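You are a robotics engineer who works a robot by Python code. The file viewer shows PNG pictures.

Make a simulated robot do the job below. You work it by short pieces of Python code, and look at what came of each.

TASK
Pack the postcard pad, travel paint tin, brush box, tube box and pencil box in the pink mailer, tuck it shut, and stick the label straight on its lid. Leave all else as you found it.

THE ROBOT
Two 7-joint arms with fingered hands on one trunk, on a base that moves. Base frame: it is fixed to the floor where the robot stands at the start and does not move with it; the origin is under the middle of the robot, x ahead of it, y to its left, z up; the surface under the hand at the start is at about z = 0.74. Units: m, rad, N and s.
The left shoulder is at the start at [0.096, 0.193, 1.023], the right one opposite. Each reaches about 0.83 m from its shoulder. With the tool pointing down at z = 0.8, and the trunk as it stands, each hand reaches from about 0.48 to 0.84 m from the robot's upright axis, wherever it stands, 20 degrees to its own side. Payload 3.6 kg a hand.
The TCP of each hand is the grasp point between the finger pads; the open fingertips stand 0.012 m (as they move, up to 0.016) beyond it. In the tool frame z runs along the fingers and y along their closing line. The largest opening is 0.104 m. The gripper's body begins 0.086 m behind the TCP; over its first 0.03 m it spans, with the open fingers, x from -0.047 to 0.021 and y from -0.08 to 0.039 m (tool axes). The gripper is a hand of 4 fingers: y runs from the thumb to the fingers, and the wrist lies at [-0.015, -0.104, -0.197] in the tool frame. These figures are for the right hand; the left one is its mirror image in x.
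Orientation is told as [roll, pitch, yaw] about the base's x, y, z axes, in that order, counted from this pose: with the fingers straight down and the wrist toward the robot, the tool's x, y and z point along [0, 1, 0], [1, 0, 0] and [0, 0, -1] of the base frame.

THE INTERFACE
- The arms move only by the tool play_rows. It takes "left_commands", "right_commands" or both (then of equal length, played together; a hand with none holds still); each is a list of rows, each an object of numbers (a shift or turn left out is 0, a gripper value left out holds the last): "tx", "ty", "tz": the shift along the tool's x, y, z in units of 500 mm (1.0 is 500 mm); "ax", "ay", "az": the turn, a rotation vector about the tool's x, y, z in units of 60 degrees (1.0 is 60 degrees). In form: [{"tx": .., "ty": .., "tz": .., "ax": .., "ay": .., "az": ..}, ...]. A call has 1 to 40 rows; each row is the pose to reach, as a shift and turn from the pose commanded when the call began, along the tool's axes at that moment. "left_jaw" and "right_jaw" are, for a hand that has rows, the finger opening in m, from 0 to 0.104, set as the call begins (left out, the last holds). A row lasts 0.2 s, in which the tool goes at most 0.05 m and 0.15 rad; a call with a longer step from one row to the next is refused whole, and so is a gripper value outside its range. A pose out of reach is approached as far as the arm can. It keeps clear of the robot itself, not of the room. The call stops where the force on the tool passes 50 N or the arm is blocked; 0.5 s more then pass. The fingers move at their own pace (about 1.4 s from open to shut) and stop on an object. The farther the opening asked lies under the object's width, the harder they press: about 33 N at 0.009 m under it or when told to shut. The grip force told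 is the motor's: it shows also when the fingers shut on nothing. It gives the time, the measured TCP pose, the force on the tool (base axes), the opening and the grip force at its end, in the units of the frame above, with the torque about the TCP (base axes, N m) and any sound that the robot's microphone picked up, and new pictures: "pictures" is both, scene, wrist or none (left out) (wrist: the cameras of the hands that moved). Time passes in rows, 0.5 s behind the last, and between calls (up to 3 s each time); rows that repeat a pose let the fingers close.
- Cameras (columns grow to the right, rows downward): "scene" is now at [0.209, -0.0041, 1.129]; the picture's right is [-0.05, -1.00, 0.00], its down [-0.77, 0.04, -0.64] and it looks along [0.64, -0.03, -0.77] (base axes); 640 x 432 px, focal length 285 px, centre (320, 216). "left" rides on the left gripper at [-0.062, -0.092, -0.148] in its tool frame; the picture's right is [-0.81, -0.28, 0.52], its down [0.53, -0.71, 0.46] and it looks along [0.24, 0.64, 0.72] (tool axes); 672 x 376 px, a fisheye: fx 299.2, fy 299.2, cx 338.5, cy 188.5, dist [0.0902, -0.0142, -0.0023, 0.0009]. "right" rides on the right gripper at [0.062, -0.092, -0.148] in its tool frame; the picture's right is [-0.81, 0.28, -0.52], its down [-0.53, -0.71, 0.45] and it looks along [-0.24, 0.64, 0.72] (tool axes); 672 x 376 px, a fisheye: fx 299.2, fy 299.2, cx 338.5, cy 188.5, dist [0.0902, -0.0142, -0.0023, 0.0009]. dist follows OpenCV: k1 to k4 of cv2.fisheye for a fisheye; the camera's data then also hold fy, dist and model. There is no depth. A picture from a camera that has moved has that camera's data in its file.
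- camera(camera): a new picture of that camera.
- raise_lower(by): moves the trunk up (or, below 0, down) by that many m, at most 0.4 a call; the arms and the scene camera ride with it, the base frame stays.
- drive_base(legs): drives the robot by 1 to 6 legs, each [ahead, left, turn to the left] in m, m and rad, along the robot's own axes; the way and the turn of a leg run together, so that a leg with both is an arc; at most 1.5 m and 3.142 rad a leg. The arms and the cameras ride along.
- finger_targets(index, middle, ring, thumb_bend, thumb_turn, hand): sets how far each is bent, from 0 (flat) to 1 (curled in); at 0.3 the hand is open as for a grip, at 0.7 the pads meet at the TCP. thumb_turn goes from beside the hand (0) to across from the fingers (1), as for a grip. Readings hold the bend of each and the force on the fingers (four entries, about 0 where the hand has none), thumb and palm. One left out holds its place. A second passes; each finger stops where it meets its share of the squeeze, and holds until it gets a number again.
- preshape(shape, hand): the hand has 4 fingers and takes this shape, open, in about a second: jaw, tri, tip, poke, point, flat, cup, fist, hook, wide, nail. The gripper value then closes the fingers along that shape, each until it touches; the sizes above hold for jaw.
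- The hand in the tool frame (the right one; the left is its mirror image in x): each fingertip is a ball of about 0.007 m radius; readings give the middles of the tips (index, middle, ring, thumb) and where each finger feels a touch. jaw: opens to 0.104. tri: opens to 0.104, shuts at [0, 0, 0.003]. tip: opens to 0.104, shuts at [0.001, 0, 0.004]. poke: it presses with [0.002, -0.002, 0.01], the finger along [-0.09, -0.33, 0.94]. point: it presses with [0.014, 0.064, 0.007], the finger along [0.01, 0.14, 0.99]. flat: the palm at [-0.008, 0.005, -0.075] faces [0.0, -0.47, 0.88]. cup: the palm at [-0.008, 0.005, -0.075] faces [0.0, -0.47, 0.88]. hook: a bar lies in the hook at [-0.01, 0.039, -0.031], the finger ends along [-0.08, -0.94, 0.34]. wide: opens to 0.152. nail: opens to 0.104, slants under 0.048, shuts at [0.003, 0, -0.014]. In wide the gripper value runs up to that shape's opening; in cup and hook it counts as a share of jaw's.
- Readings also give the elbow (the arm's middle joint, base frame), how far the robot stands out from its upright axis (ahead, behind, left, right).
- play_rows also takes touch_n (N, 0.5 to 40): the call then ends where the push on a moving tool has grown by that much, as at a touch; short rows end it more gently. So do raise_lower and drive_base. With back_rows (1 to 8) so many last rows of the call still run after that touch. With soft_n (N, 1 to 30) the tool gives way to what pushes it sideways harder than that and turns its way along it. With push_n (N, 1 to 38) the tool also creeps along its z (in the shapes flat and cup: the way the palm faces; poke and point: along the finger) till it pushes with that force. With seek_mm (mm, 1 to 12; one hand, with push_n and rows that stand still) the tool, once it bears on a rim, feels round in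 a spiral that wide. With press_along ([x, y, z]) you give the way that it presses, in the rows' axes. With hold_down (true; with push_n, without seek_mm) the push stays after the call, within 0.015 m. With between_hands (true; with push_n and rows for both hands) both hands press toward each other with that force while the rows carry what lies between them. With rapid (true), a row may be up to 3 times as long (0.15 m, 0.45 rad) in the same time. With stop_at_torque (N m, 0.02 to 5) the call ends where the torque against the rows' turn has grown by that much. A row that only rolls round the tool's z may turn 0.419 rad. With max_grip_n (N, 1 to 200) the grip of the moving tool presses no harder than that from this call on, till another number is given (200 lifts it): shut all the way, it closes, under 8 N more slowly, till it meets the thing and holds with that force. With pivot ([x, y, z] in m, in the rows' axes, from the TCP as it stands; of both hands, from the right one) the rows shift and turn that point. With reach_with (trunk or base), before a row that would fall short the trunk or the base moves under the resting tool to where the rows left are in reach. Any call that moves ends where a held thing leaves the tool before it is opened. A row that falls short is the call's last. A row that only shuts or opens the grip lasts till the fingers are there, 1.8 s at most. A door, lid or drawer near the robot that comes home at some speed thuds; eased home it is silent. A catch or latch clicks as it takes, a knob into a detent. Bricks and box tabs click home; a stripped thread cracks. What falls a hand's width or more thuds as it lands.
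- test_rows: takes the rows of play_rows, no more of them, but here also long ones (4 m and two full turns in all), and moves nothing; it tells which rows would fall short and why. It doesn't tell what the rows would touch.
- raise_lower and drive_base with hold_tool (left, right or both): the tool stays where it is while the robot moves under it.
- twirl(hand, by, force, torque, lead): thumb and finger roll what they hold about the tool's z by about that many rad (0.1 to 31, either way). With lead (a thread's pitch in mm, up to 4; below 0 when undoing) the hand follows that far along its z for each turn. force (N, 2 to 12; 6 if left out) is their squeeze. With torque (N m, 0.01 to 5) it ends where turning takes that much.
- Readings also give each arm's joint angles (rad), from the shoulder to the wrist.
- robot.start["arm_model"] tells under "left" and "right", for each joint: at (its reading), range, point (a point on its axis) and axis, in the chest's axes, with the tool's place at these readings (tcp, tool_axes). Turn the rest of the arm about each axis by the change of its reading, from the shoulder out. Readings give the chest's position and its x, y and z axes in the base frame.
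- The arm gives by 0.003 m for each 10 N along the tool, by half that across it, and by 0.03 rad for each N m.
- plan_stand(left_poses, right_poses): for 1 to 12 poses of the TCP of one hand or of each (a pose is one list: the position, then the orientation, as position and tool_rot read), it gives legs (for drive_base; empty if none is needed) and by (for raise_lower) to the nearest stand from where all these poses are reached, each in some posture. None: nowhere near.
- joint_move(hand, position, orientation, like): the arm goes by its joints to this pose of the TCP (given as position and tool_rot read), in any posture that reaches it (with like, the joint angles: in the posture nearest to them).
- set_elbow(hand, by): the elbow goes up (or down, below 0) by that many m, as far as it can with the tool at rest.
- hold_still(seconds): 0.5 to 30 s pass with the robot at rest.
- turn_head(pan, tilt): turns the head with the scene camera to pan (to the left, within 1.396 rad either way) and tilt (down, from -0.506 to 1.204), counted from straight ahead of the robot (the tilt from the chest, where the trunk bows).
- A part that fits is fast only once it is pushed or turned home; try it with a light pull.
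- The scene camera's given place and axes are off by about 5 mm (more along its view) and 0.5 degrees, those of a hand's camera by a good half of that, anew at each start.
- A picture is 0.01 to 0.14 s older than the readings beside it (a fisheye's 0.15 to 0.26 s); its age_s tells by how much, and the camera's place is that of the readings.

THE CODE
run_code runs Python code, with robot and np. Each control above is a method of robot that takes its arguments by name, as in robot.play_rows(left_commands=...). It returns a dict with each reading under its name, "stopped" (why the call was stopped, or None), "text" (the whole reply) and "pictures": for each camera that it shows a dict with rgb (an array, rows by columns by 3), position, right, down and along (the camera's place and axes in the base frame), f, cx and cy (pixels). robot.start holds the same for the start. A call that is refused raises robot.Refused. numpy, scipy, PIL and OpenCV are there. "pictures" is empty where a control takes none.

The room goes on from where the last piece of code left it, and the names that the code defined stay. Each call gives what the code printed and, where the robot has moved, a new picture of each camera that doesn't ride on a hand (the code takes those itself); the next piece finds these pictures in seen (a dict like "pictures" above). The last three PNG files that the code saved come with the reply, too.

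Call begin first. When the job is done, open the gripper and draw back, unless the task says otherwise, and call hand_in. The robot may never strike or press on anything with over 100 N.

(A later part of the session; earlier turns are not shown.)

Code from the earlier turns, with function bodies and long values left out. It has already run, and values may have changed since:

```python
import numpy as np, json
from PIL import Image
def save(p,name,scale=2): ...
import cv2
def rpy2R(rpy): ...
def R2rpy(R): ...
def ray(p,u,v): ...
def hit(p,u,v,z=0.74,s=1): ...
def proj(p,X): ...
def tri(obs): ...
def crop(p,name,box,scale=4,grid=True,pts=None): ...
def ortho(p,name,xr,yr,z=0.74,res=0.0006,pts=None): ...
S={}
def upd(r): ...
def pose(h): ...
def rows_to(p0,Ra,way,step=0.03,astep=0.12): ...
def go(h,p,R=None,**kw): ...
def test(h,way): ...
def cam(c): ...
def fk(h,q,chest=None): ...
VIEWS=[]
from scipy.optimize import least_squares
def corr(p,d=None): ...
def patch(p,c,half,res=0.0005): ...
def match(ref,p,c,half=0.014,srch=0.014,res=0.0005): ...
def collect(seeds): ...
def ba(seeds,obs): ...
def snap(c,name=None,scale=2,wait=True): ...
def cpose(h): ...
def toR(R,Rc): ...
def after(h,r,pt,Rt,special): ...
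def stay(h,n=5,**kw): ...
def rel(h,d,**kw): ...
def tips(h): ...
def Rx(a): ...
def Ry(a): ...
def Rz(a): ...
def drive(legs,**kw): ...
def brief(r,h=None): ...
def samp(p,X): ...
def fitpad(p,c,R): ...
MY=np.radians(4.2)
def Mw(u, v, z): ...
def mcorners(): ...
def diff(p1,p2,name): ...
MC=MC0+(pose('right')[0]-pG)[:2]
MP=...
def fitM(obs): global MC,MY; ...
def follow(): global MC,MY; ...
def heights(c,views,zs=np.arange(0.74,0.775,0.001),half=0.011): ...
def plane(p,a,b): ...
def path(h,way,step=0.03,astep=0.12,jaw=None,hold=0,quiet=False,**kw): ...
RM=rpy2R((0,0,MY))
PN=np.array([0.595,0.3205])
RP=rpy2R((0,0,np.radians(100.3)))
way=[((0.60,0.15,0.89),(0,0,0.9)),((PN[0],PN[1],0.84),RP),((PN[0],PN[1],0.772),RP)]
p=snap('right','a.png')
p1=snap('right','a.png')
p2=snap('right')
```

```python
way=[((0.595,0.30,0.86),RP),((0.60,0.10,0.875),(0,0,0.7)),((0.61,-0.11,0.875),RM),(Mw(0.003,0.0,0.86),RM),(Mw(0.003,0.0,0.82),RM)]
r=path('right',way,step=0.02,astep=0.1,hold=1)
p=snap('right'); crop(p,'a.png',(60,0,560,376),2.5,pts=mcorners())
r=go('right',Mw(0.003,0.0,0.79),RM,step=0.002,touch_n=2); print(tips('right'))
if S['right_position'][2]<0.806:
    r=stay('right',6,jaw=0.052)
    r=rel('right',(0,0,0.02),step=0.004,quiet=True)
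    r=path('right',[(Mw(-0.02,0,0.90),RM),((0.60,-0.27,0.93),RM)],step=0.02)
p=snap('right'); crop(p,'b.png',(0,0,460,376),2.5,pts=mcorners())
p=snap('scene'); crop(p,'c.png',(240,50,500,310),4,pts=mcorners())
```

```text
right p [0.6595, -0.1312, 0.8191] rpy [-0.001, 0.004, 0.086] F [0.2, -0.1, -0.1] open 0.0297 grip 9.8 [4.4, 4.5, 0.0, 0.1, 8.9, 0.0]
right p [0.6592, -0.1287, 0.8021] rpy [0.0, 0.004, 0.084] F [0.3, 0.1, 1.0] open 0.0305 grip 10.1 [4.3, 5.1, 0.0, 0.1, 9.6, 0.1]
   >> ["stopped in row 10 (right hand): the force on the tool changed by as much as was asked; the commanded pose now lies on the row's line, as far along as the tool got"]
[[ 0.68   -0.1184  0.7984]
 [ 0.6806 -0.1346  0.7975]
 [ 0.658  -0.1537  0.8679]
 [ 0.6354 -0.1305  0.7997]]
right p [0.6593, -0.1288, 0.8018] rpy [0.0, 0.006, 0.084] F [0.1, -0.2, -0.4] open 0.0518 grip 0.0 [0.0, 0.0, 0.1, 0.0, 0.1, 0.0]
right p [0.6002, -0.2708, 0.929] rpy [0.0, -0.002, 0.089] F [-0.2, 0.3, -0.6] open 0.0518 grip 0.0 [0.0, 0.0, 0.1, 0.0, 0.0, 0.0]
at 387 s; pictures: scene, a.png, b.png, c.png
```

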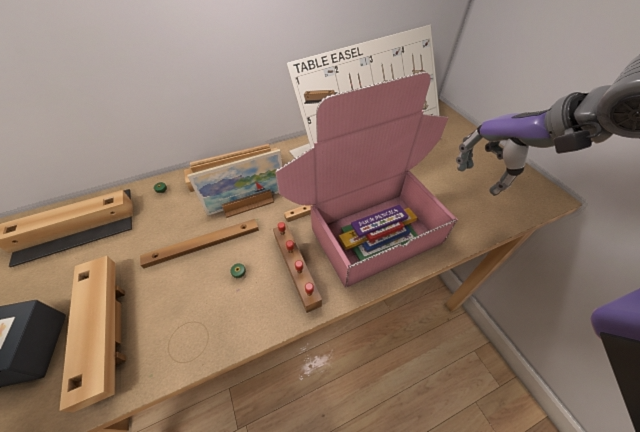

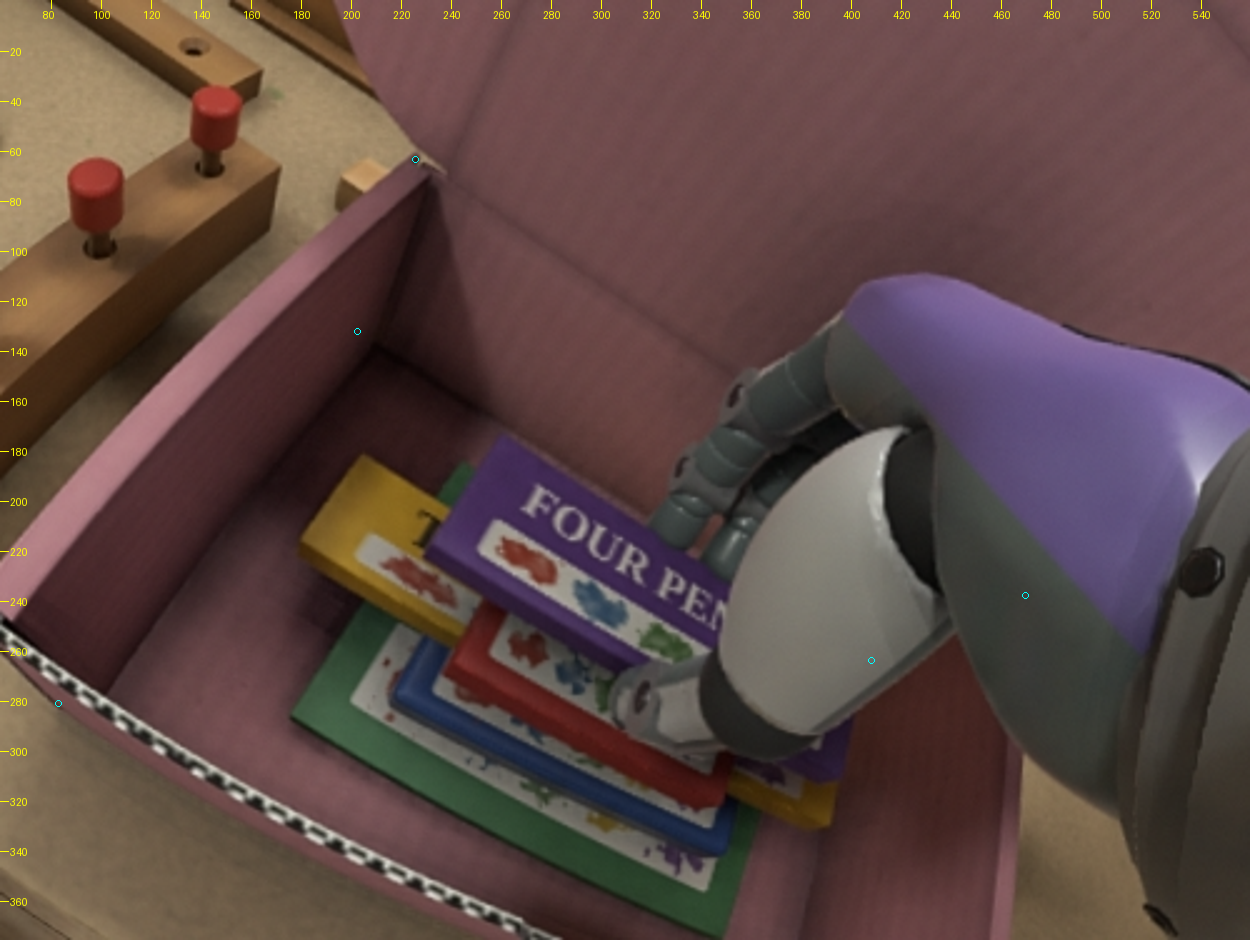

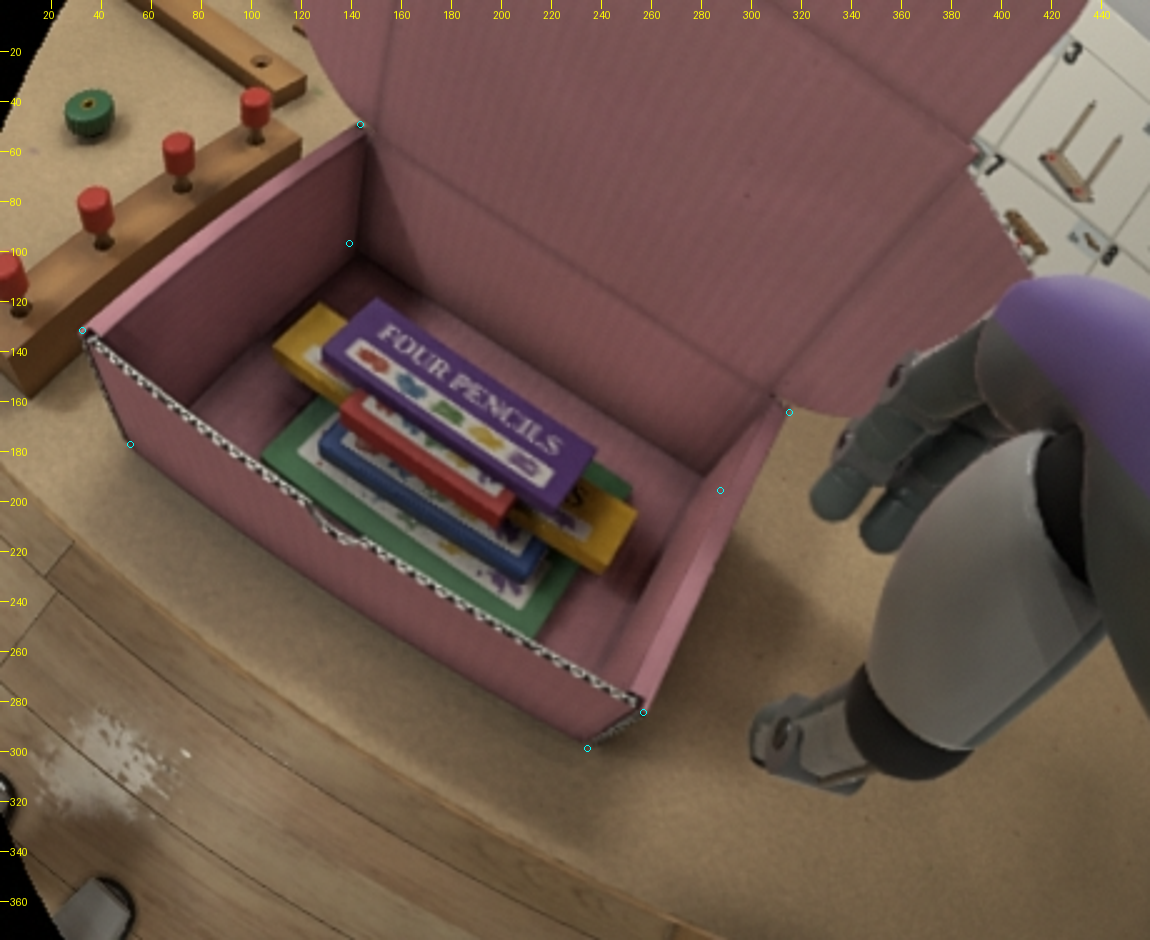

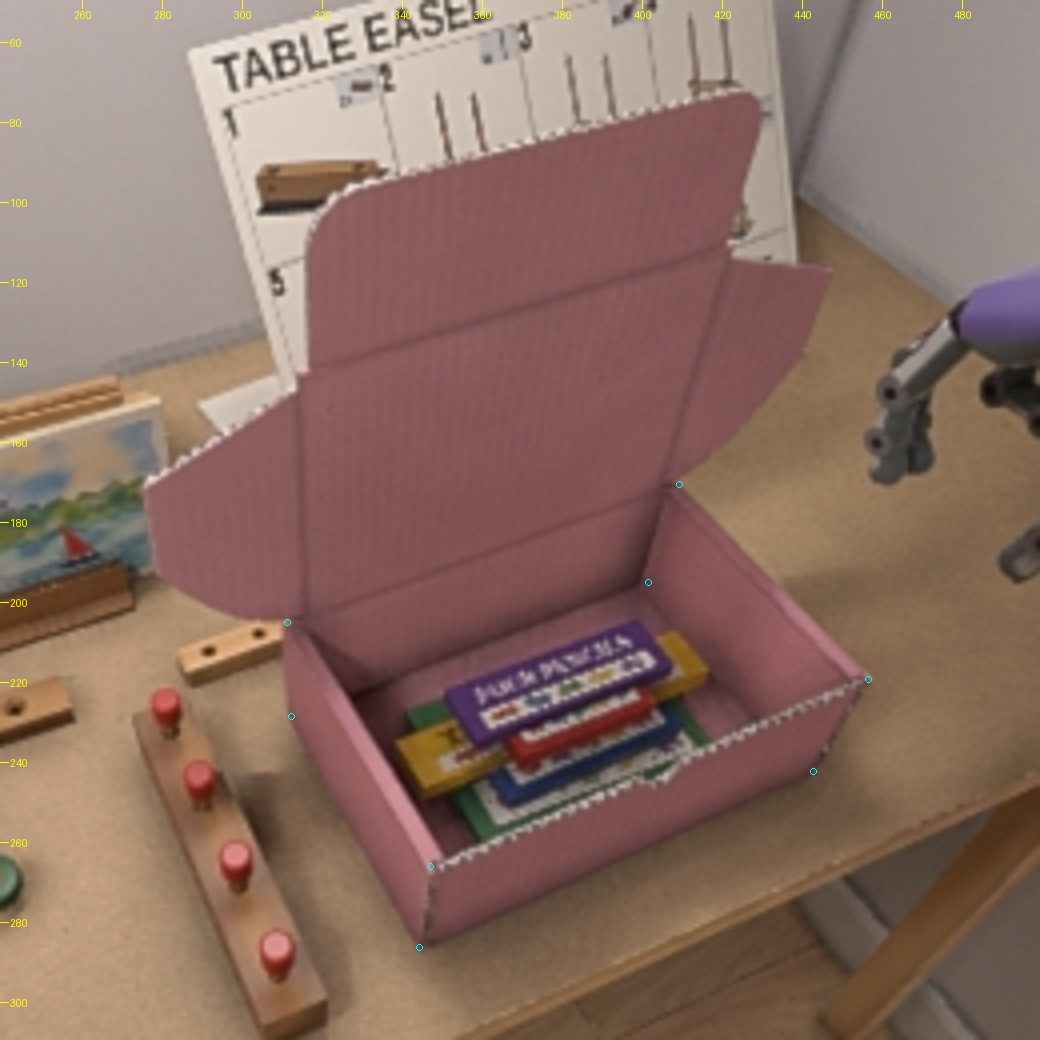

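```python
r=go('left',(0.60,0.50,1.0),(0,0,-0.3),step=0.03)
r=go('right',(0.60,-0.24,0.95),RM,step=0.03); print(S['stands out'])
r=drive([[-0.02,-0.18,0]])
r=robot.turn_head(pan=-0.2,tilt=0.72); upd(r); ps=snap('scene'); crop(ps,'a.png',(190,70,450,340),4,pts=mcorners())
def rect(p,name,O,ex,ey,xr,yr,res=0.0004):
    from PIL import ImageDraw
    a=np.arange(xr[0],xr[1],res); b=np.arange(yr[1],yr[0],-res); A,B=np.meshgrid(a,b)
    uv=proj(p,O+A[...,None]*ex+B[...,None]*ey).astype(np.float32)
    im=Image.fromarray(cv2.remap(p['rgb'].astype(np.uint8),uv[...,0],uv[...,1],cv2.INTER_CUBIC)); d=ImageDraw.Draw(im)
    for x in np.arange(np.ceil(xr[0]/.02)*.02,xr[1],.02):
        U=(x-xr[0])/res; d.text((U-12,2),'%.2f'%x,fill=(255,255,0))
        for y in np.arange(np.ceil(yr[0]/.02)*.02,yr[1],.02):
            V=(yr[1]-y)/res; d.line([(U-2,V),(U+2,V)],fill=(0,255,255)); d.line([(U,V-2),(U,V+2)],fill=(0,255,255))
    for y in np.arange(np.ceil(yr[0]/.02)*.02,yr[1],.02): d.text((2,(yr[1]-y)/res-5),'%.2f'%y,fill=(255,255,0))
    im.save(name)
eu=np.array([np.cos(MY),np.sin(MY),0]); ev=np.array([-np.sin(MY),np.cos(MY),0]); ez=np.array([0,0,1.])
rect(ps,'b.png',Mw(0.0765,0,0.823),-ev,ez,(-0.21,0.21),(-0.09,0.26))
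```

```text
left p [0.5992, 0.5005, 0.997] rpy [0.004, -0.004, -0.303] F [0.4, 0.4, -0.7] open 0.0304 grip 0.0 [0.0, 0.0, 0.1, 0.1, 0.0, 0.0]
right p [0.5992, -0.2422, 0.9499] rpy [-0.002, -0.001, 0.087] F [-0.5, -0.3, 0.1] open 0.0518 grip 0.0 [0.1, 0.0, 0.1, 0.0, 0.0, 0.1]
[0.48, 0.26, 0.57, 0.566]
left p [0.5805, 0.3186, 0.9978] rpy [0.006, -0.001, -0.302] F [0.4, -1.2, -0.2] open 0.0304 grip 0.0 [0.1, 0.0, 0.0, 0.0, 0.0, 0.0]
right p [0.5771, -0.4244, 0.9485] rpy [0.004, 0.001, 0.087] F [-0.2, -0.5, -0.6] open 0.0518 grip 0.0 [0.1, 0.0, 0.0, 0.0, 0.0, 0.0]
base [0.1634, -0.0388, 0.001] [0.48, 0.26, 0.568, 0.567]
at 393 s; pictures: scene, a.png, b.png
```

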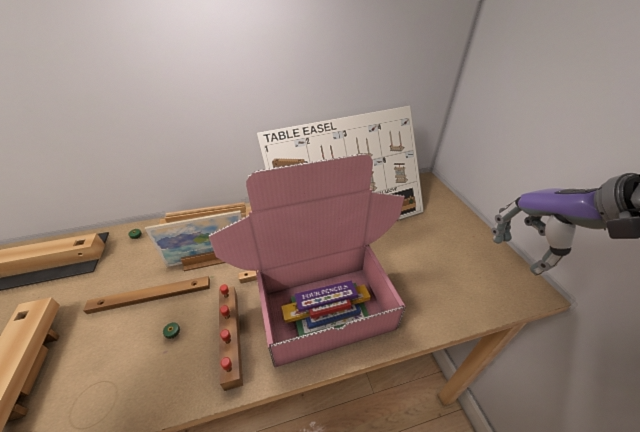

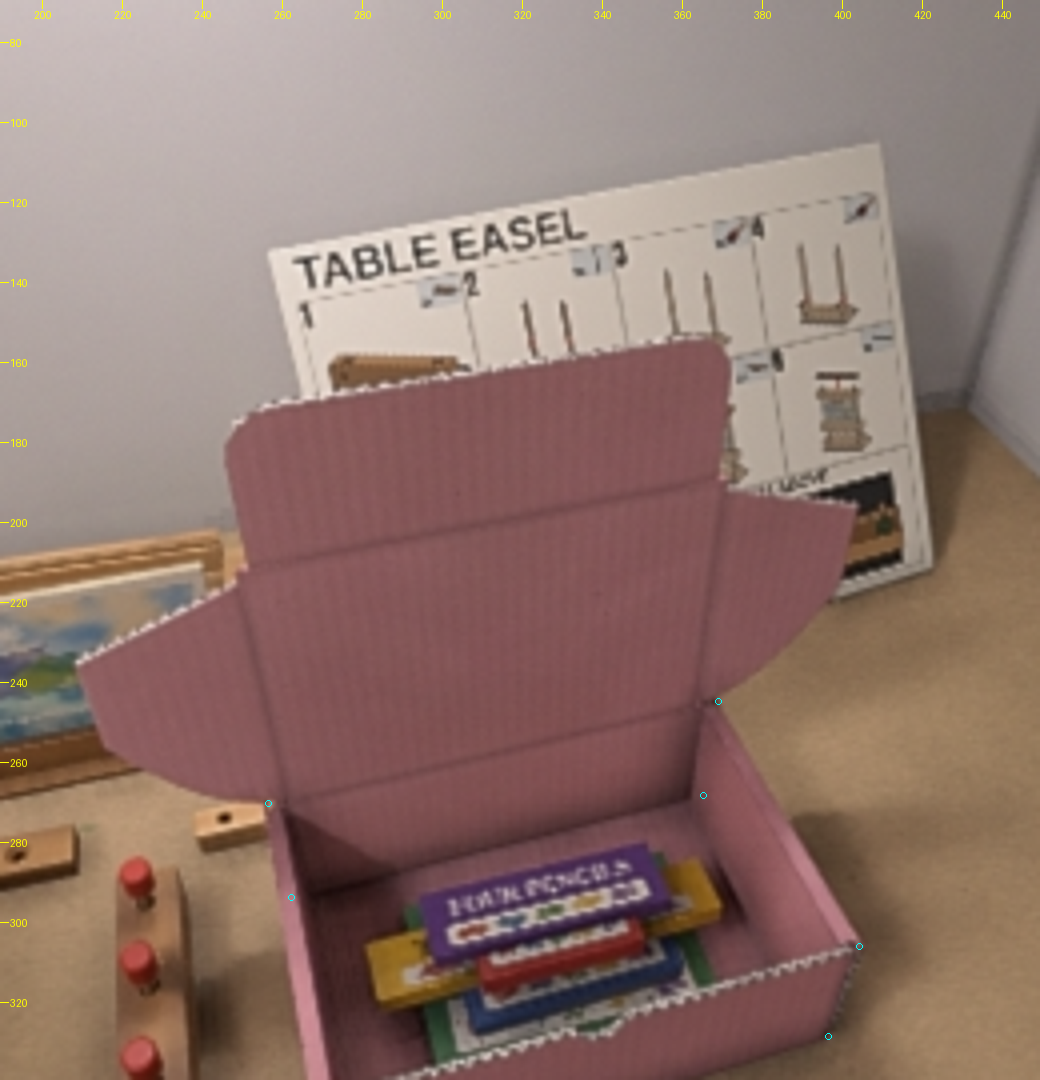

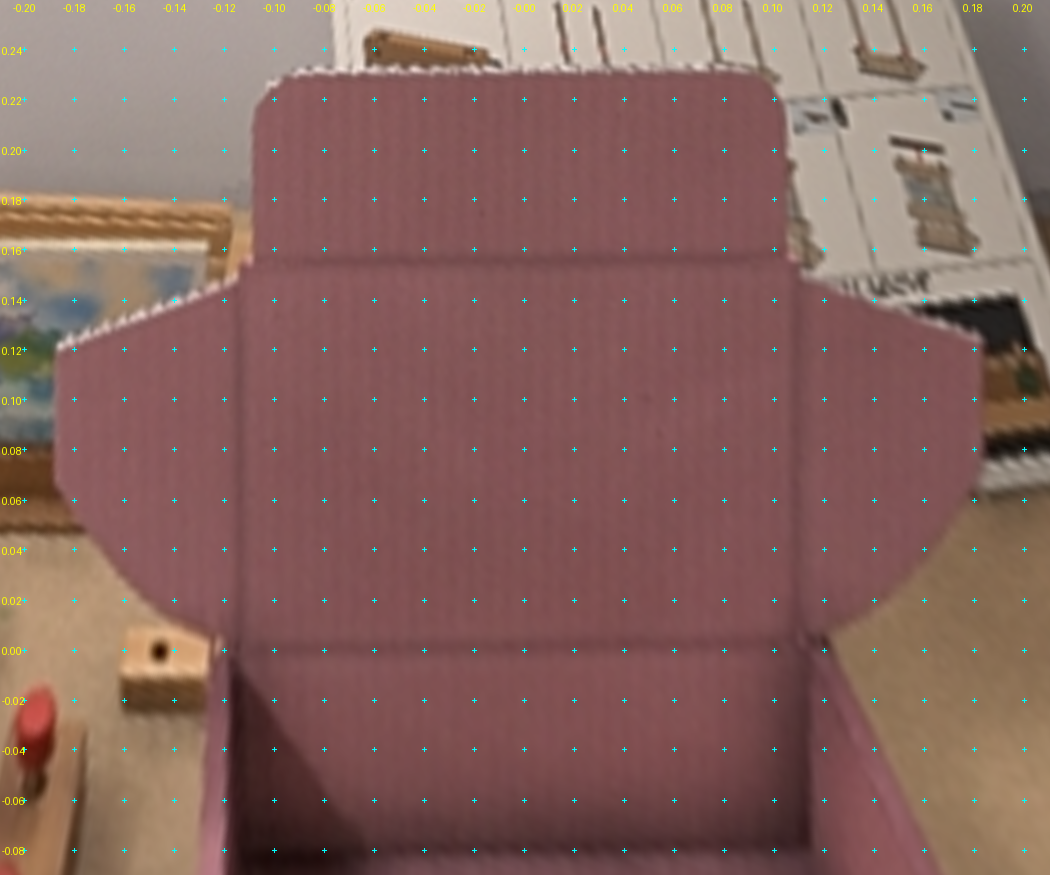

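```python
MC=MC+0.0012*ev[:2]
HU,HZ,LW,LL=0.0775,0.824,0.1115,0.155
def lidpt(s,v,n,th):   # th: lid angle above the shut position; n: distance along the lid's inner normal
    return Mw(HU-s*np.cos(th)-n*np.sin(th), v, HZ+s*np.sin(th)-n*np.cos(th))
def sidept(side,d,s,phi,th,off=0): # side +1 left, -1 right; phi fold angle; off outward from the flap's outer face
    return lidpt(s,side*(LW+d*np.cos(phi)+off*np.sin(phi)),d*np.sin(phi)-off*np.cos(phi),th)
def frontpt(d,v,phi,th,off=0):
    return lidpt(LL+d*np.cos(phi)+off*np.sin(phi),v,d*np.sin(phi)-off*np.cos(phi),th)
SF=[(0,0.003),(0.027,0.013),(0.047,0.03),(0.06,0.047),(0.074,0.067),(0.074,0.122),(0,0.149)]
def model(th,pl,pr,pf):
    th,pl,pr,pf=np.radians([th,pl,pr,pf])
    L=[[lidpt(0,LW,0,th),lidpt(LL,LW,0,th),lidpt(LL,-LW,0,th),lidpt(0,-LW,0,th),lidpt(0,LW,0,th)]]
    L+=[[sidept(1,d,s,pl,th) for d,s in SF],[sidept(-1,d,s,pr,th) for d,s in SF]]
    L+=[[frontpt(d,v,pf,th) for d,v in [(0,.107),(.06,.107),(.076,.09),(.076,-.09),(.06,-.107),(0,-.107)]]]
    L+=[[Mw(a*.079,b*.124,.823) for a,b in[(1,1),(-1,1),(-1,-1),(1,-1)]]]
    return L
def over(p,name,box,scale,ang=None,pts=()):
    from PIL import ImageDraw
    crop(p,name,box,scale,pts=pts)
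    if ang is None: return
    im=Image.open(name); d=ImageDraw.Draw(im)
    for poly in model(*ang):
        P=np.concatenate([np.linspace(a,b,8) for a,b in zip(poly[:-1],poly[1:])])
        for u,v in (proj(p,P)-np.array(box[:2])+0.5)*scale: d.ellipse([u-1,v-1,u+1,v+1],fill=(0,255,120))
    im.save(name)
r=robot.preshape(shape='point',hand='right'); upd(r); print(S['right_fingertips'],S['right_bend'])
TIPR=np.array(S['right_fingertips'][0])
RF=rpy2R((0,0,MY))
st=sidept(-1,0.06,0.108,0,np.pi/2,off=0.025); print(st)
r=path('right',[((0.66,-0.40,0.99),RF),(st-RF@TIPR+[0,-0.05,0.04],RF),(st-RF@TIPR+[0,0,0.04],RF)],step=0.025,hold=1); print(tips('right'),S['stands out'])
ps=snap('scene'); over(ps,'a.png',(190,60,490,380),3.3,(90,0,0,0))
p=snap('right'); over(p,'b.png',(0,0,560,376),2,(90,0,0,0))
```

```text
[[0.0135, 0.0659, -0.0018], [-0.0102, -0.0086, -0.0517], [-0.0253, -0.0098, -0.0599], [0.0189, 0.0326, -0.0272]] [0.26, 0.97, 0.98, 0.98, 0.57]
[ 0.7725 -0.2906  0.932 ]
right p [0.7071, -0.3111, 0.9701] rpy [0.003, 0.001, 0.087] F [0.0, -0.3, -0.2] open 0.0 grip 0.1 [0.0, 0.1, 0.0, 0.1, 0.0, 0.1]
[[ 0.7685 -0.2916  0.9706]
 [ 0.7011 -0.3218  1.028 ]
 [ 0.699  -0.3376  1.032 ]
 [ 0.7367 -0.2902  0.996 ]] [0.613, 0.26, 0.57, 0.531]
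at 398 s; pictures: scene, a.png, b.png
```

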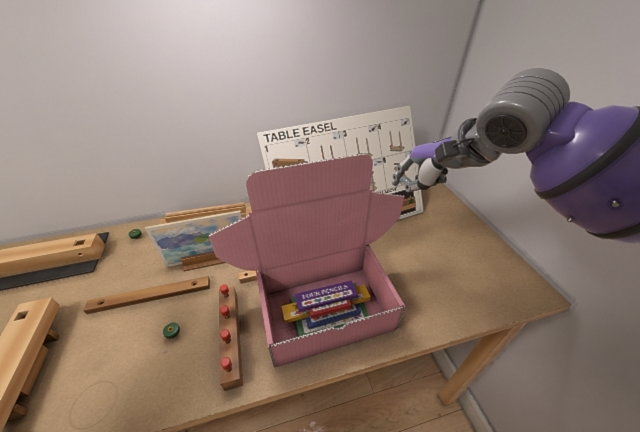

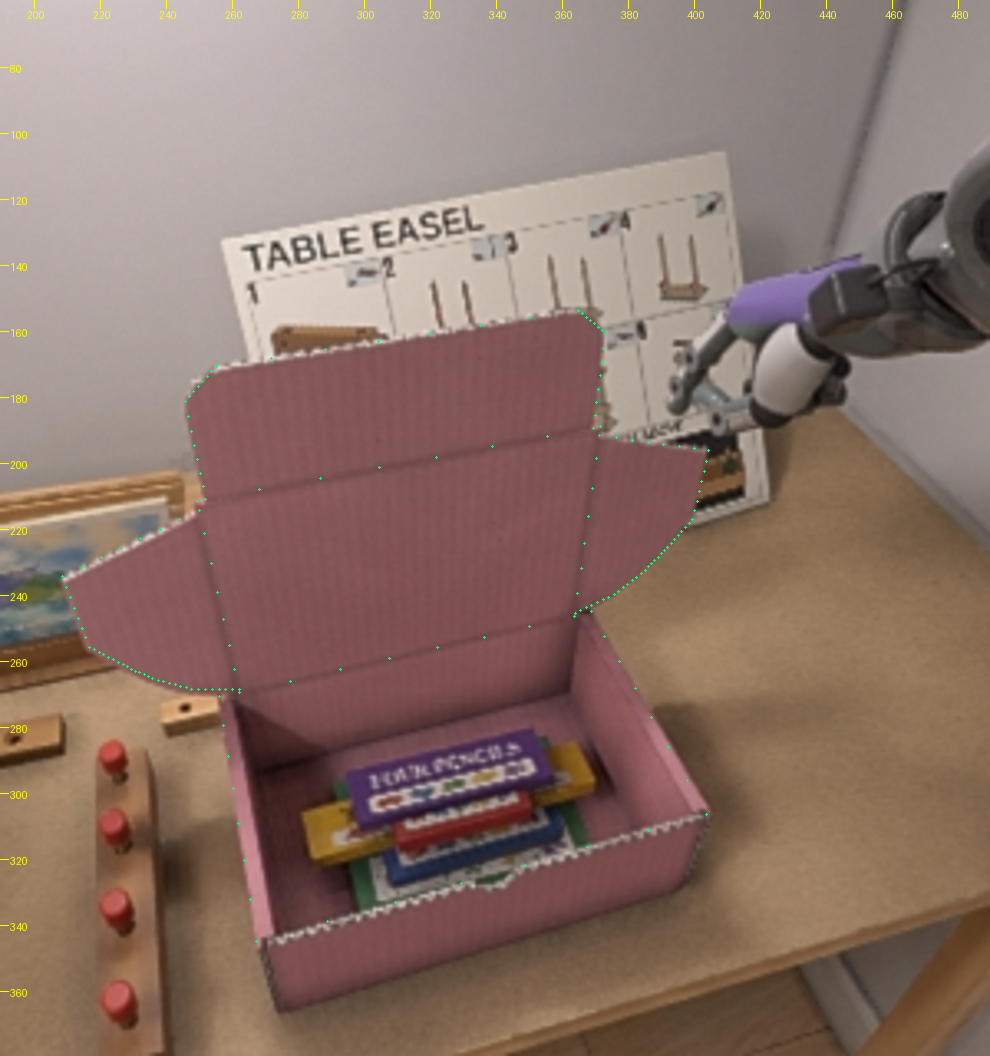

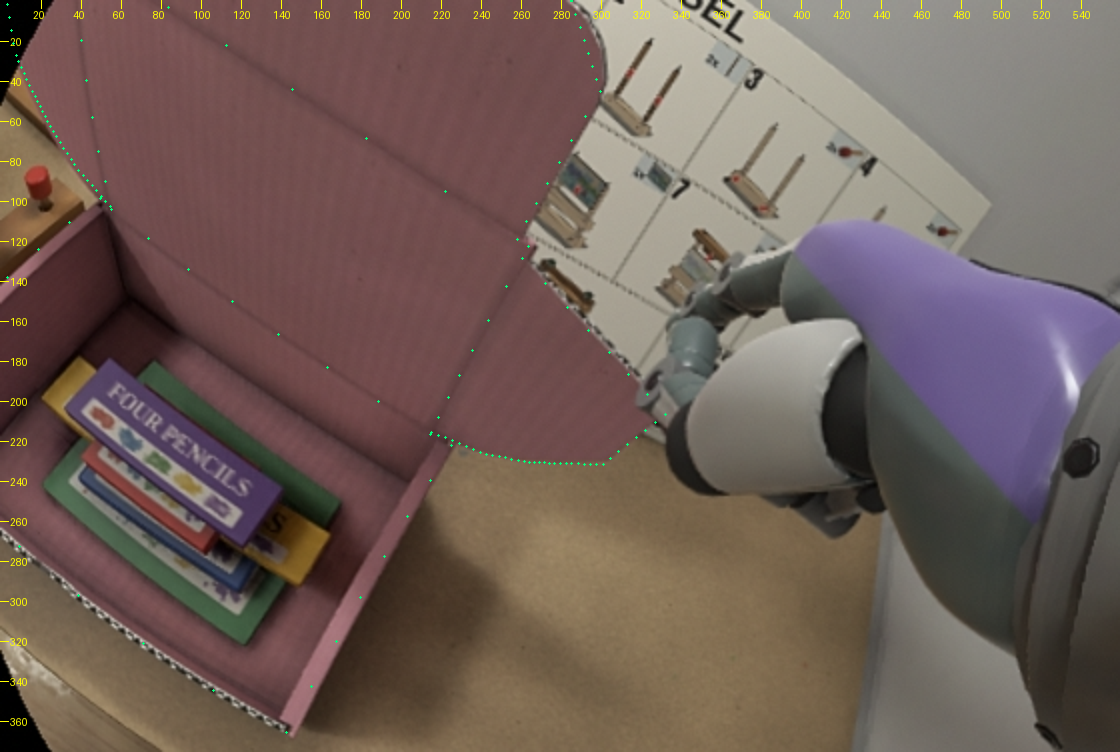

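```python
r=rel('right',(0,0,0.015),quiet=True)
r=robot.preshape(shape='tip',hand='right'); upd(r); r=stay('right',5,jaw=0.104,quiet=True); print(S['right_fingertips'],S['right_bend'])
TIPR=np.array(S['right_fingertips'][0])
def foldpose(side,phi,TIP,th=np.pi/2,d=0.058,s=0.108,off=0.009,k=0.4):
    R=rpy2R((0,0,MY+side*k*max(phi,0))); return sidept(side,d,s,phi,th,off)-R@TIP,R
p_,R_=foldpose(-1,0,TIPR,off=0.022)
r=path('right',[(p_+[0,0,0.045],R_),(p_,R_)],step=0.006,touch_n=3); print(tips('right'))
r=path('right',[foldpose(-1,np.radians(a),TIPR) for a in range(0,50,5)],step=0.006,hold=3); print(tips('right'),S['right_moment'])
ps=snap('scene'); over(ps,'a.png',(190,60,490,380),3.3,(90,0,45,0))
p=snap('right'); over(p,'b.png',(0,0,560,376),2,(90,0,45,0))
```

```text
[[0.0013, 0.0584, 0.0016], [-0.0091, -0.0037, -0.0468], [-0.0251, -0.0079, -0.0541], [0.0001, -0.06, 0.0022]] [0.3, 0.93, 0.95, 0.3, 0.97]
right p [0.7129, -0.2966, 0.9351] rpy [-0.001, 0.002, 0.086] F [0.4, -0.1, 0.2] open 0.1037 grip 0.1 [0.0, 0.0, 0.0, 0.1, 0.1, 0.0]
[[ 0.771  -0.2903  0.9334]
 [ 0.7101 -0.3059  0.9819]
 [ 0.7073 -0.3222  0.9892]
 [ 0.6531 -0.3017  0.933 ]]
right p [0.6559, -0.2701, 0.9326] rpy [-0.001, -0.003, -0.23] F [1.7, -1.4, 0.5] open 0.0954 grip 0.1 [1.1, 0.0, 0.0, 0.1, 0.0, 0.0]
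[[ 0.7031 -0.2806  0.9276]
 [ 0.6501 -0.278   0.9794]
 [ 0.6423 -0.2926  0.9867]
 [ 0.5975 -0.2563  0.9302]] [-0.02, 0.0, -0.01]
at 408 s; pictures: scene, a.png, b.png
```

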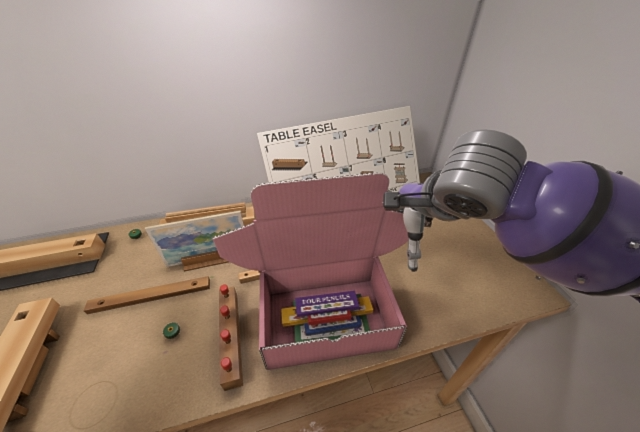

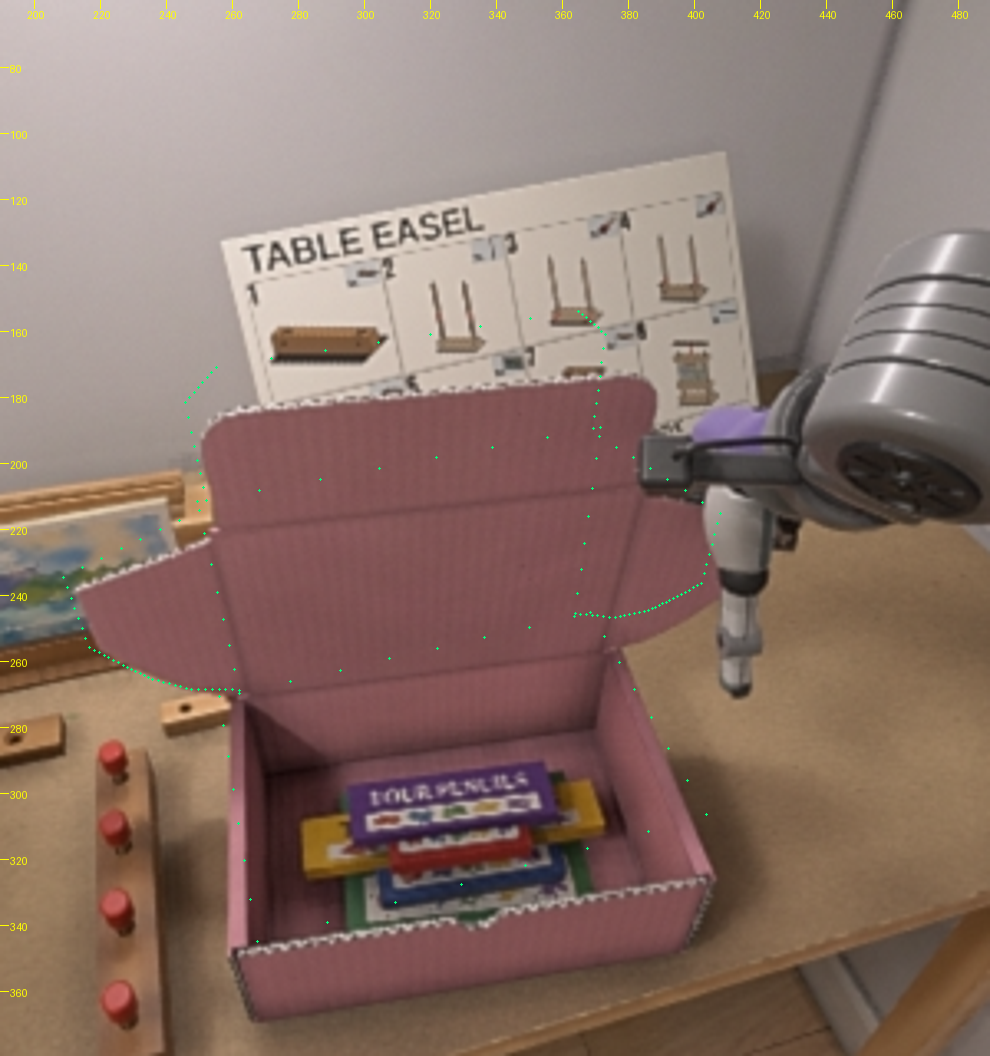

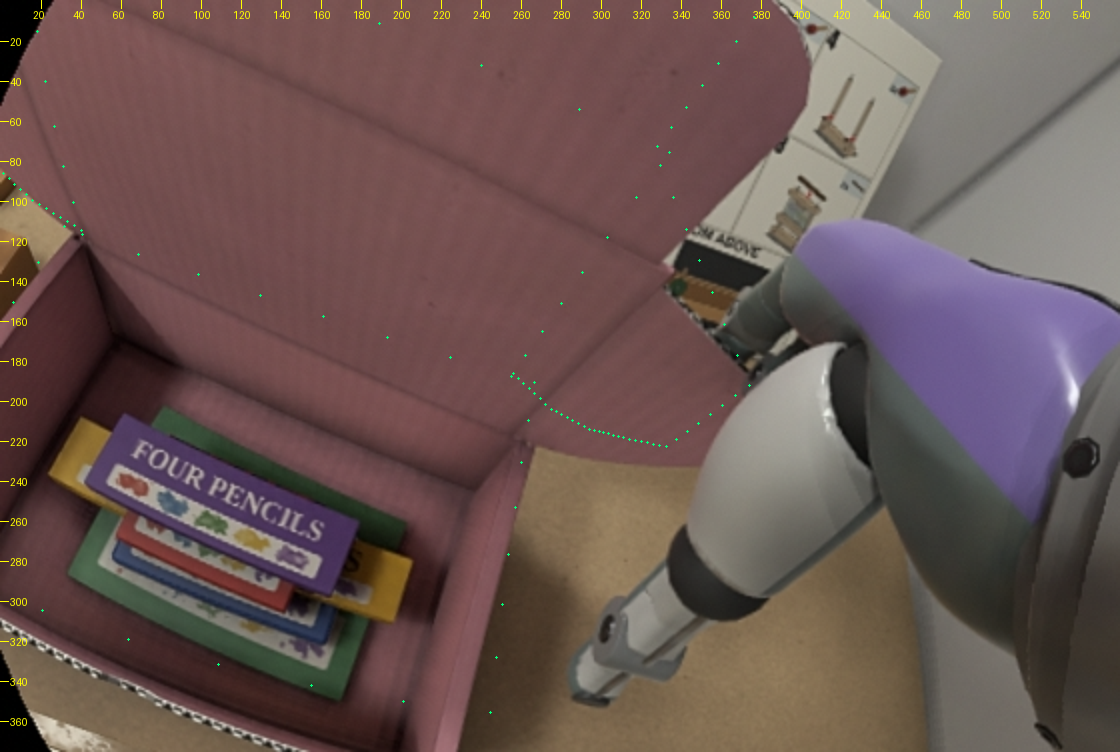

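```python
ANG=np.array([90.,0,0,0])
def feat(k,ang):
    th,pl,pr,pf=np.radians(ang)
    if k in MP: return Mw(*MP[k])
    sd=1 if k[0]=='L' else -1; ph=pl if sd==1 else pr
    return {'lid':lambda:lidpt(LL,sd*LW,0,th),'top':lambda:sidept(sd,0.074,0.122,ph,th),'low':lambda:sidept(sd,0.074,0.067,ph,th),
            'fr':lambda:frontpt(0.0705,sd*0.1015,pf,th),'fm':lambda:frontpt(0.076,0,pf,th)}[k[1:]]()
def C(p,k,X,Y,box,sc): return (p,k,box[0]+X/sc-0.5,box[1]+Y/sc-0.5)
def fitA(obs,free=(1,1,1,1,1,1,1)):
    global MC,MY,ANG,eu,ev
    x0=np.r_[MC*1000,np.degrees(MY),ANG]; idx=np.flatnonzero(free)
    def put(y):
        global MC,MY,ANG
        x=x0.copy(); x[idx]=y; MC=x[:2]/1000; MY=np.radians(x[2]); ANG=x[3:]
    def res(y):
        put(y); return np.r_[np.concatenate([proj(p,feat(k,ANG))-np.array([u,v]) for p,k,u,v in obs]),(y-x0[idx])*0.005]
    o=least_squares(res,x0[idx]+0.01); put(o.x)
    eu=np.array([np.cos(MY),np.sin(MY),0]); ev=np.array([-np.sin(MY),np.cos(MY),0])
    print('mailer',MC,round(np.degrees(MY),1),'lid,L,R,F',ANG.round(1),'res',o.fun[:2*len(obs)].round(1))
B=(190,60)
fitA([C(ps,'FLt',233,953,B,3.3),C(ps,'FLb',253,1021,B,3.3),C(ps,'FRt',713,879,B,3.3),C(ps,'BLt',230,694,B,3.3),C(ps,'Llid',212,529,B,3.3),C(ps,'Ltop',76,590,B,3.3),
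      C(p,'Rlid',668,264,(0,0),2),C(p,'BRt',535,447,(0,0),2),C(p,'Rtop',750,374,(0,0),2)])
r=rel('right',(0.045,-0.015,0),step=0.005,hold=2,quiet=True)
r=rel('right',(0,-0.03,0.06),step=0.01,quiet=True)
r=go('right',(0.62,-0.38,0.98),RF,step=0.02)
ps=snap('scene'); over(ps,'a.png',(190,60,490,380),3.3,ANG)
p=snap('right'); over(p,'b.png',(0,0,560,376),2,ANG)
```

```text
mailer [ 0.636  -0.1223] -2.0 lid,L,R,F [ 83.8  -1.3 -12.5   0. ] res [-2.7  1.5 -1.8  1.3 -2.1 -0.2 -1.7  2.3 -2.9  0.7 -3.  -0.5 -4.3 -0.2 -4.5 -2.1 21.4 -2.3]
right p [0.6221, -0.3775, 0.9802] rpy [0.001, -0.008, 0.084] F [-0.7, -0.7, 0.4] open 0.0936 grip 0.0 [0.0, 0.0, 0.0, 0.0, 0.0, 0.0]
at 418 s; pictures: scene, a.png, b.png
```

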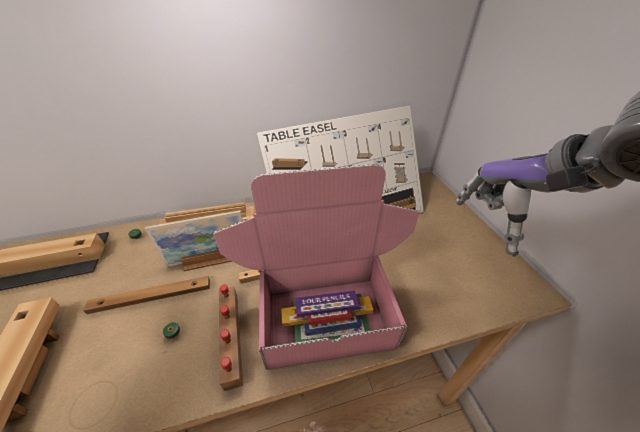

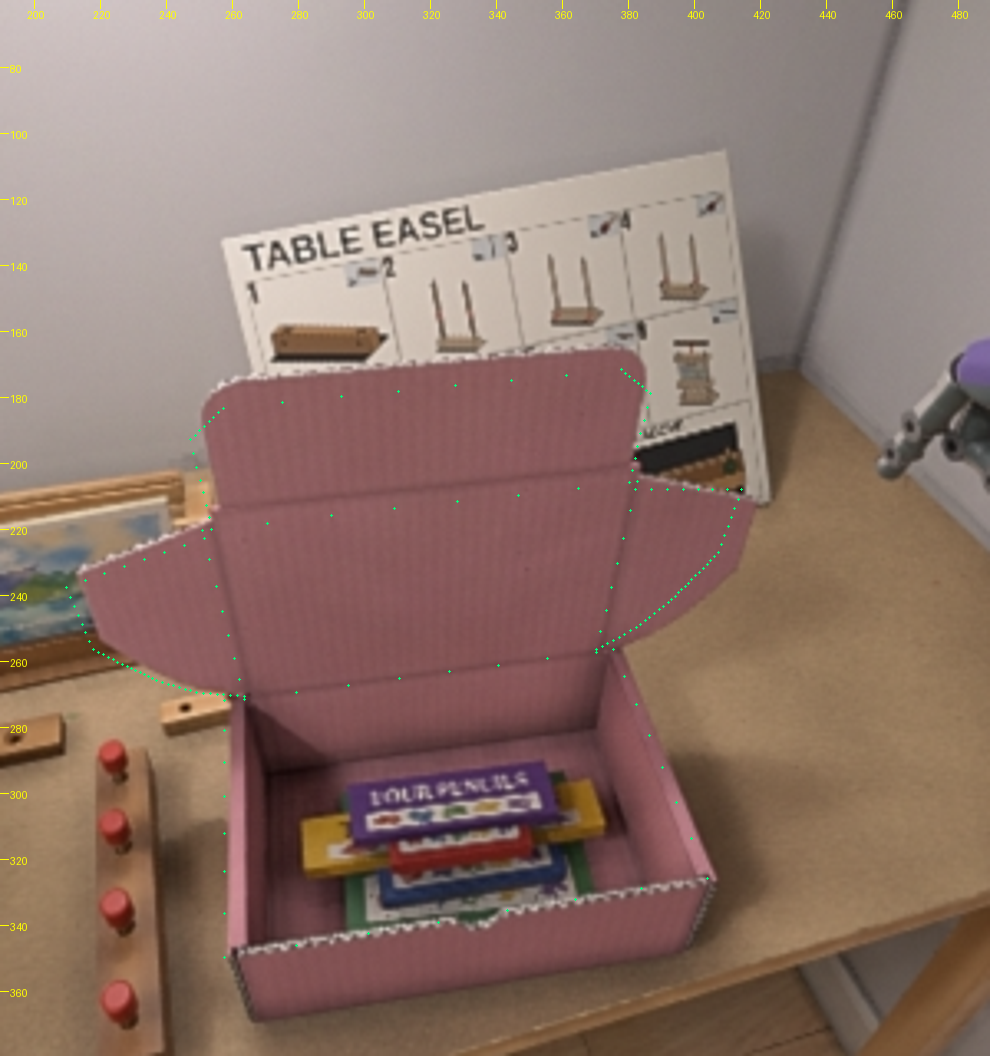

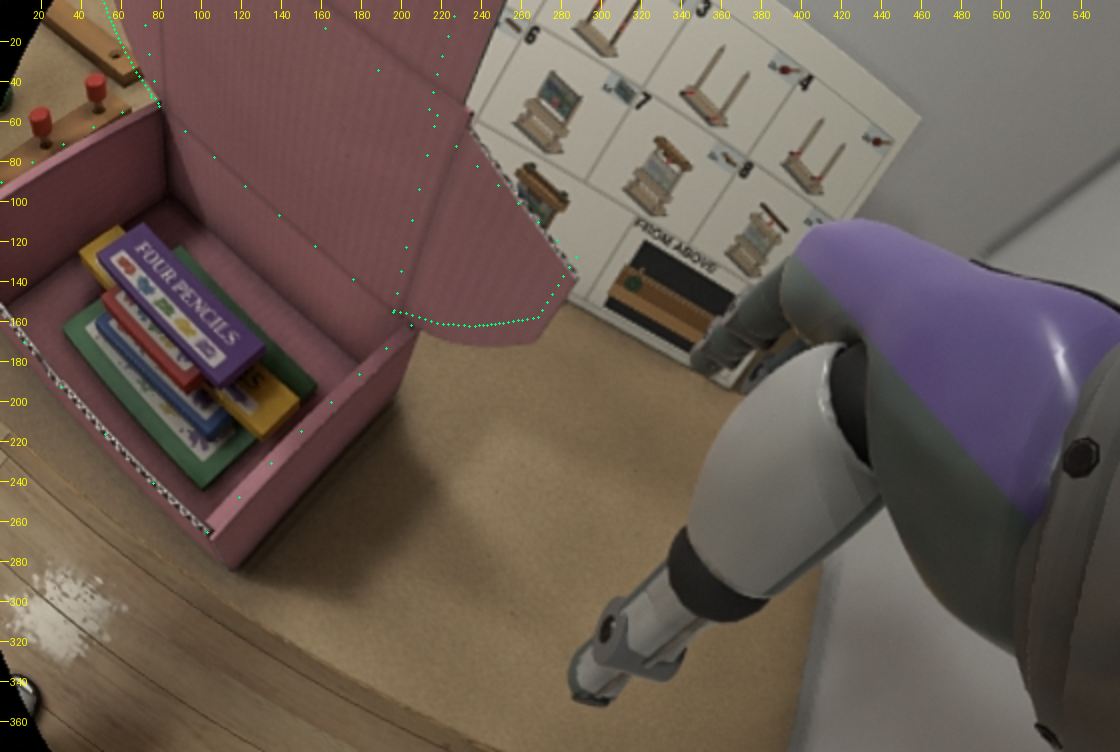

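```python
fitA([C(ps,k,X,Y,B,3.3) for k,X,Y in [('FLt',233,953),('FLb',253,1021),('FRt',714,880),('BLt',230,694),('Llid',212,510),('Rlid',640,463),('Ltop',79,570),('Rtop',757,498),('Rlow',739,569),('Llow',101,640)]]+
     [C(p,k,X,Y,(0,0),2) for k,X,Y in [('Rlid',471,112),('Rtop',578,277),('Rlow',537,341),('BRt',419,334),('FRt',213,540),('FRb',236,570)]])
sv=(MC.copy(),MY,ANG.copy())
ps0,p0_=VIEWS[-4],VIEWS[-3]
fitA([C(ps0,'Llid',212,529,B,3.3),C(ps0,'Ltop',76,590,B,3.3),C(p0_,'Rlid',668,264,(0,0),2)],free=(0,0,0,1,1,0,0))
for a in (10,20):
    over(p0_,'%d.png'%a,(200,60,500,300),3,(ANG[0],0,a,0))
MC,MY,ANG=sv
```

```text
mailer [ 0.6367 -0.127 ] -2.4 lid,L,R,F [88.7  0.1  0.9  0. ] res [-0.2 -0.2  0.4 -0.3  0.2 -0.9  0.9  1.   0.4 -0.5 -0.2  0.3 -0.   0.2  0.4 -0.1 -0.6 -0.8  0.9 -0.1 -0.5 -0.7  0.9  0.4 -0.6  0.5 -0.4 -1.5  0.4 -0.7 -1.4
  1.4]
mailer [ 0.6367 -0.127 ] -2.4 lid,L,R,F [84.5  3.   0.9  0. ] res [ 0.3 -1.2  0.2  0.   4.6  1.5]
at 418 s; pictures: 10.png, 20.png
```

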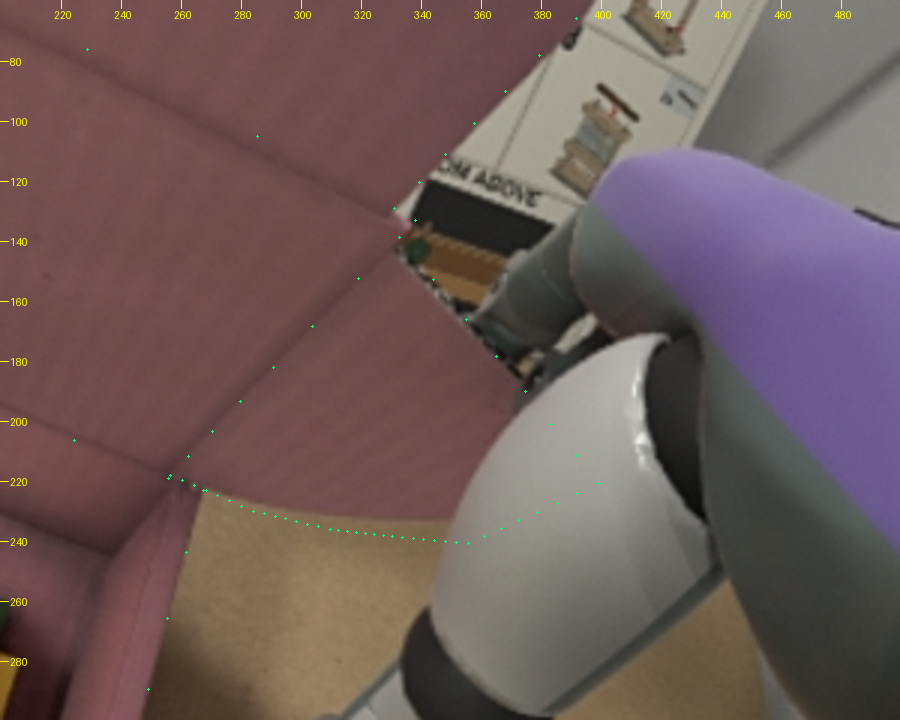

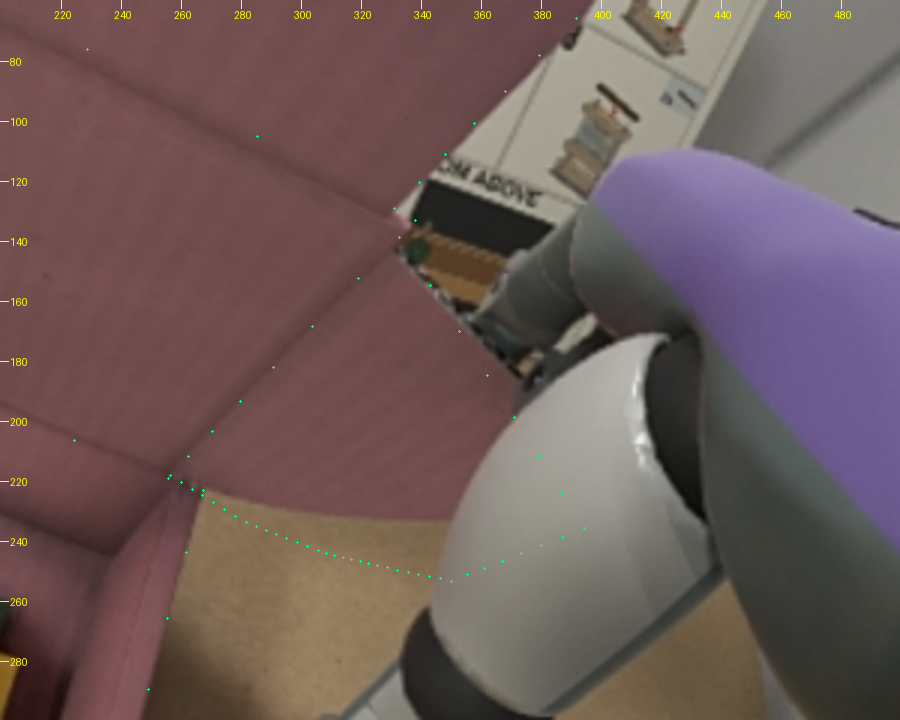

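```python
RH=rpy2R((0,0,MY)); th=np.radians(ANG[0])
hp=lidpt(0.165,0.05,0,th); print(hp)
t=test('left',[((0.66,0.15,1.09),RH),(hp+[0,0,0.09],RH),(hp,RH)])
print(S['chest position'],S['trunk travel left (down, up)'],S['left_joint angles'])
```

```text
[ 0.7124 -0.0802  0.989 ]
12 rows: every row is in reach
left fingertips at the last pose, as now bent (base frame): [[0.734, -0.088, 0.985], [0.734, -0.071, 0.986], [0.735, -0.055, 0.988], [0.689, -0.08, 0.986]]
[0.2194, -0.037, 1.1708] [-0.396, 0.14] [1.801, 1.745, -1.216, 2.196, 1.541, -0.977, 0.192]
at 420 s; pictures: scene
```

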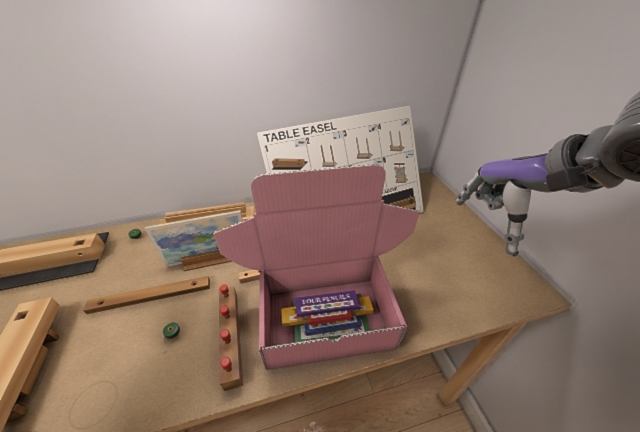

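```python
r=path('left',[((0.64,0.17,1.09),RH),(hp+[0,0,0.095],RH)],step=0.025,jaw=0.04,hold=1); print(S['left_joint angles'],S['left_elbow'])
r=go('left',hp+[0,0,0.0],RH,step=0.004,touch_n=2); print(tips('left'))
p=snap('left'); over(p,'b.png',(150,0,672,376),2,ANG)
ps=snap('scene'); over(ps,'a.png',(190,60,490,380),3.3,ANG)
```

```text
left p [0.7123, -0.0793, 1.0844] rpy [0.001, -0.001, -0.043] F [-0.1, 0.2, 0.0] open 0.0383 grip 0.1 [0.1, 0.0, 0.0, 0.1, 0.1, 0.0]
[2.126, 0.255, -1.274, 1.672, 1.019, -1.71, 1.251] [0.5455, 0.2057, 1.191]
left p [0.7127, -0.0802, 0.9896] rpy [0.001, -0.001, -0.043] F [1.2, -0.2, -0.3] open 0.0383 grip 0.1 [0.1, 0.1, 0.0, 0.0, 0.0, 0.0]
[[ 0.7395 -0.0878  0.9855]
 [ 0.7392 -0.0705  0.9855]
 [ 0.7398 -0.0549  0.9904]
 [ 0.6849 -0.0783  0.9867]]
at 434 s; pictures: scene, b.png, a.png
```

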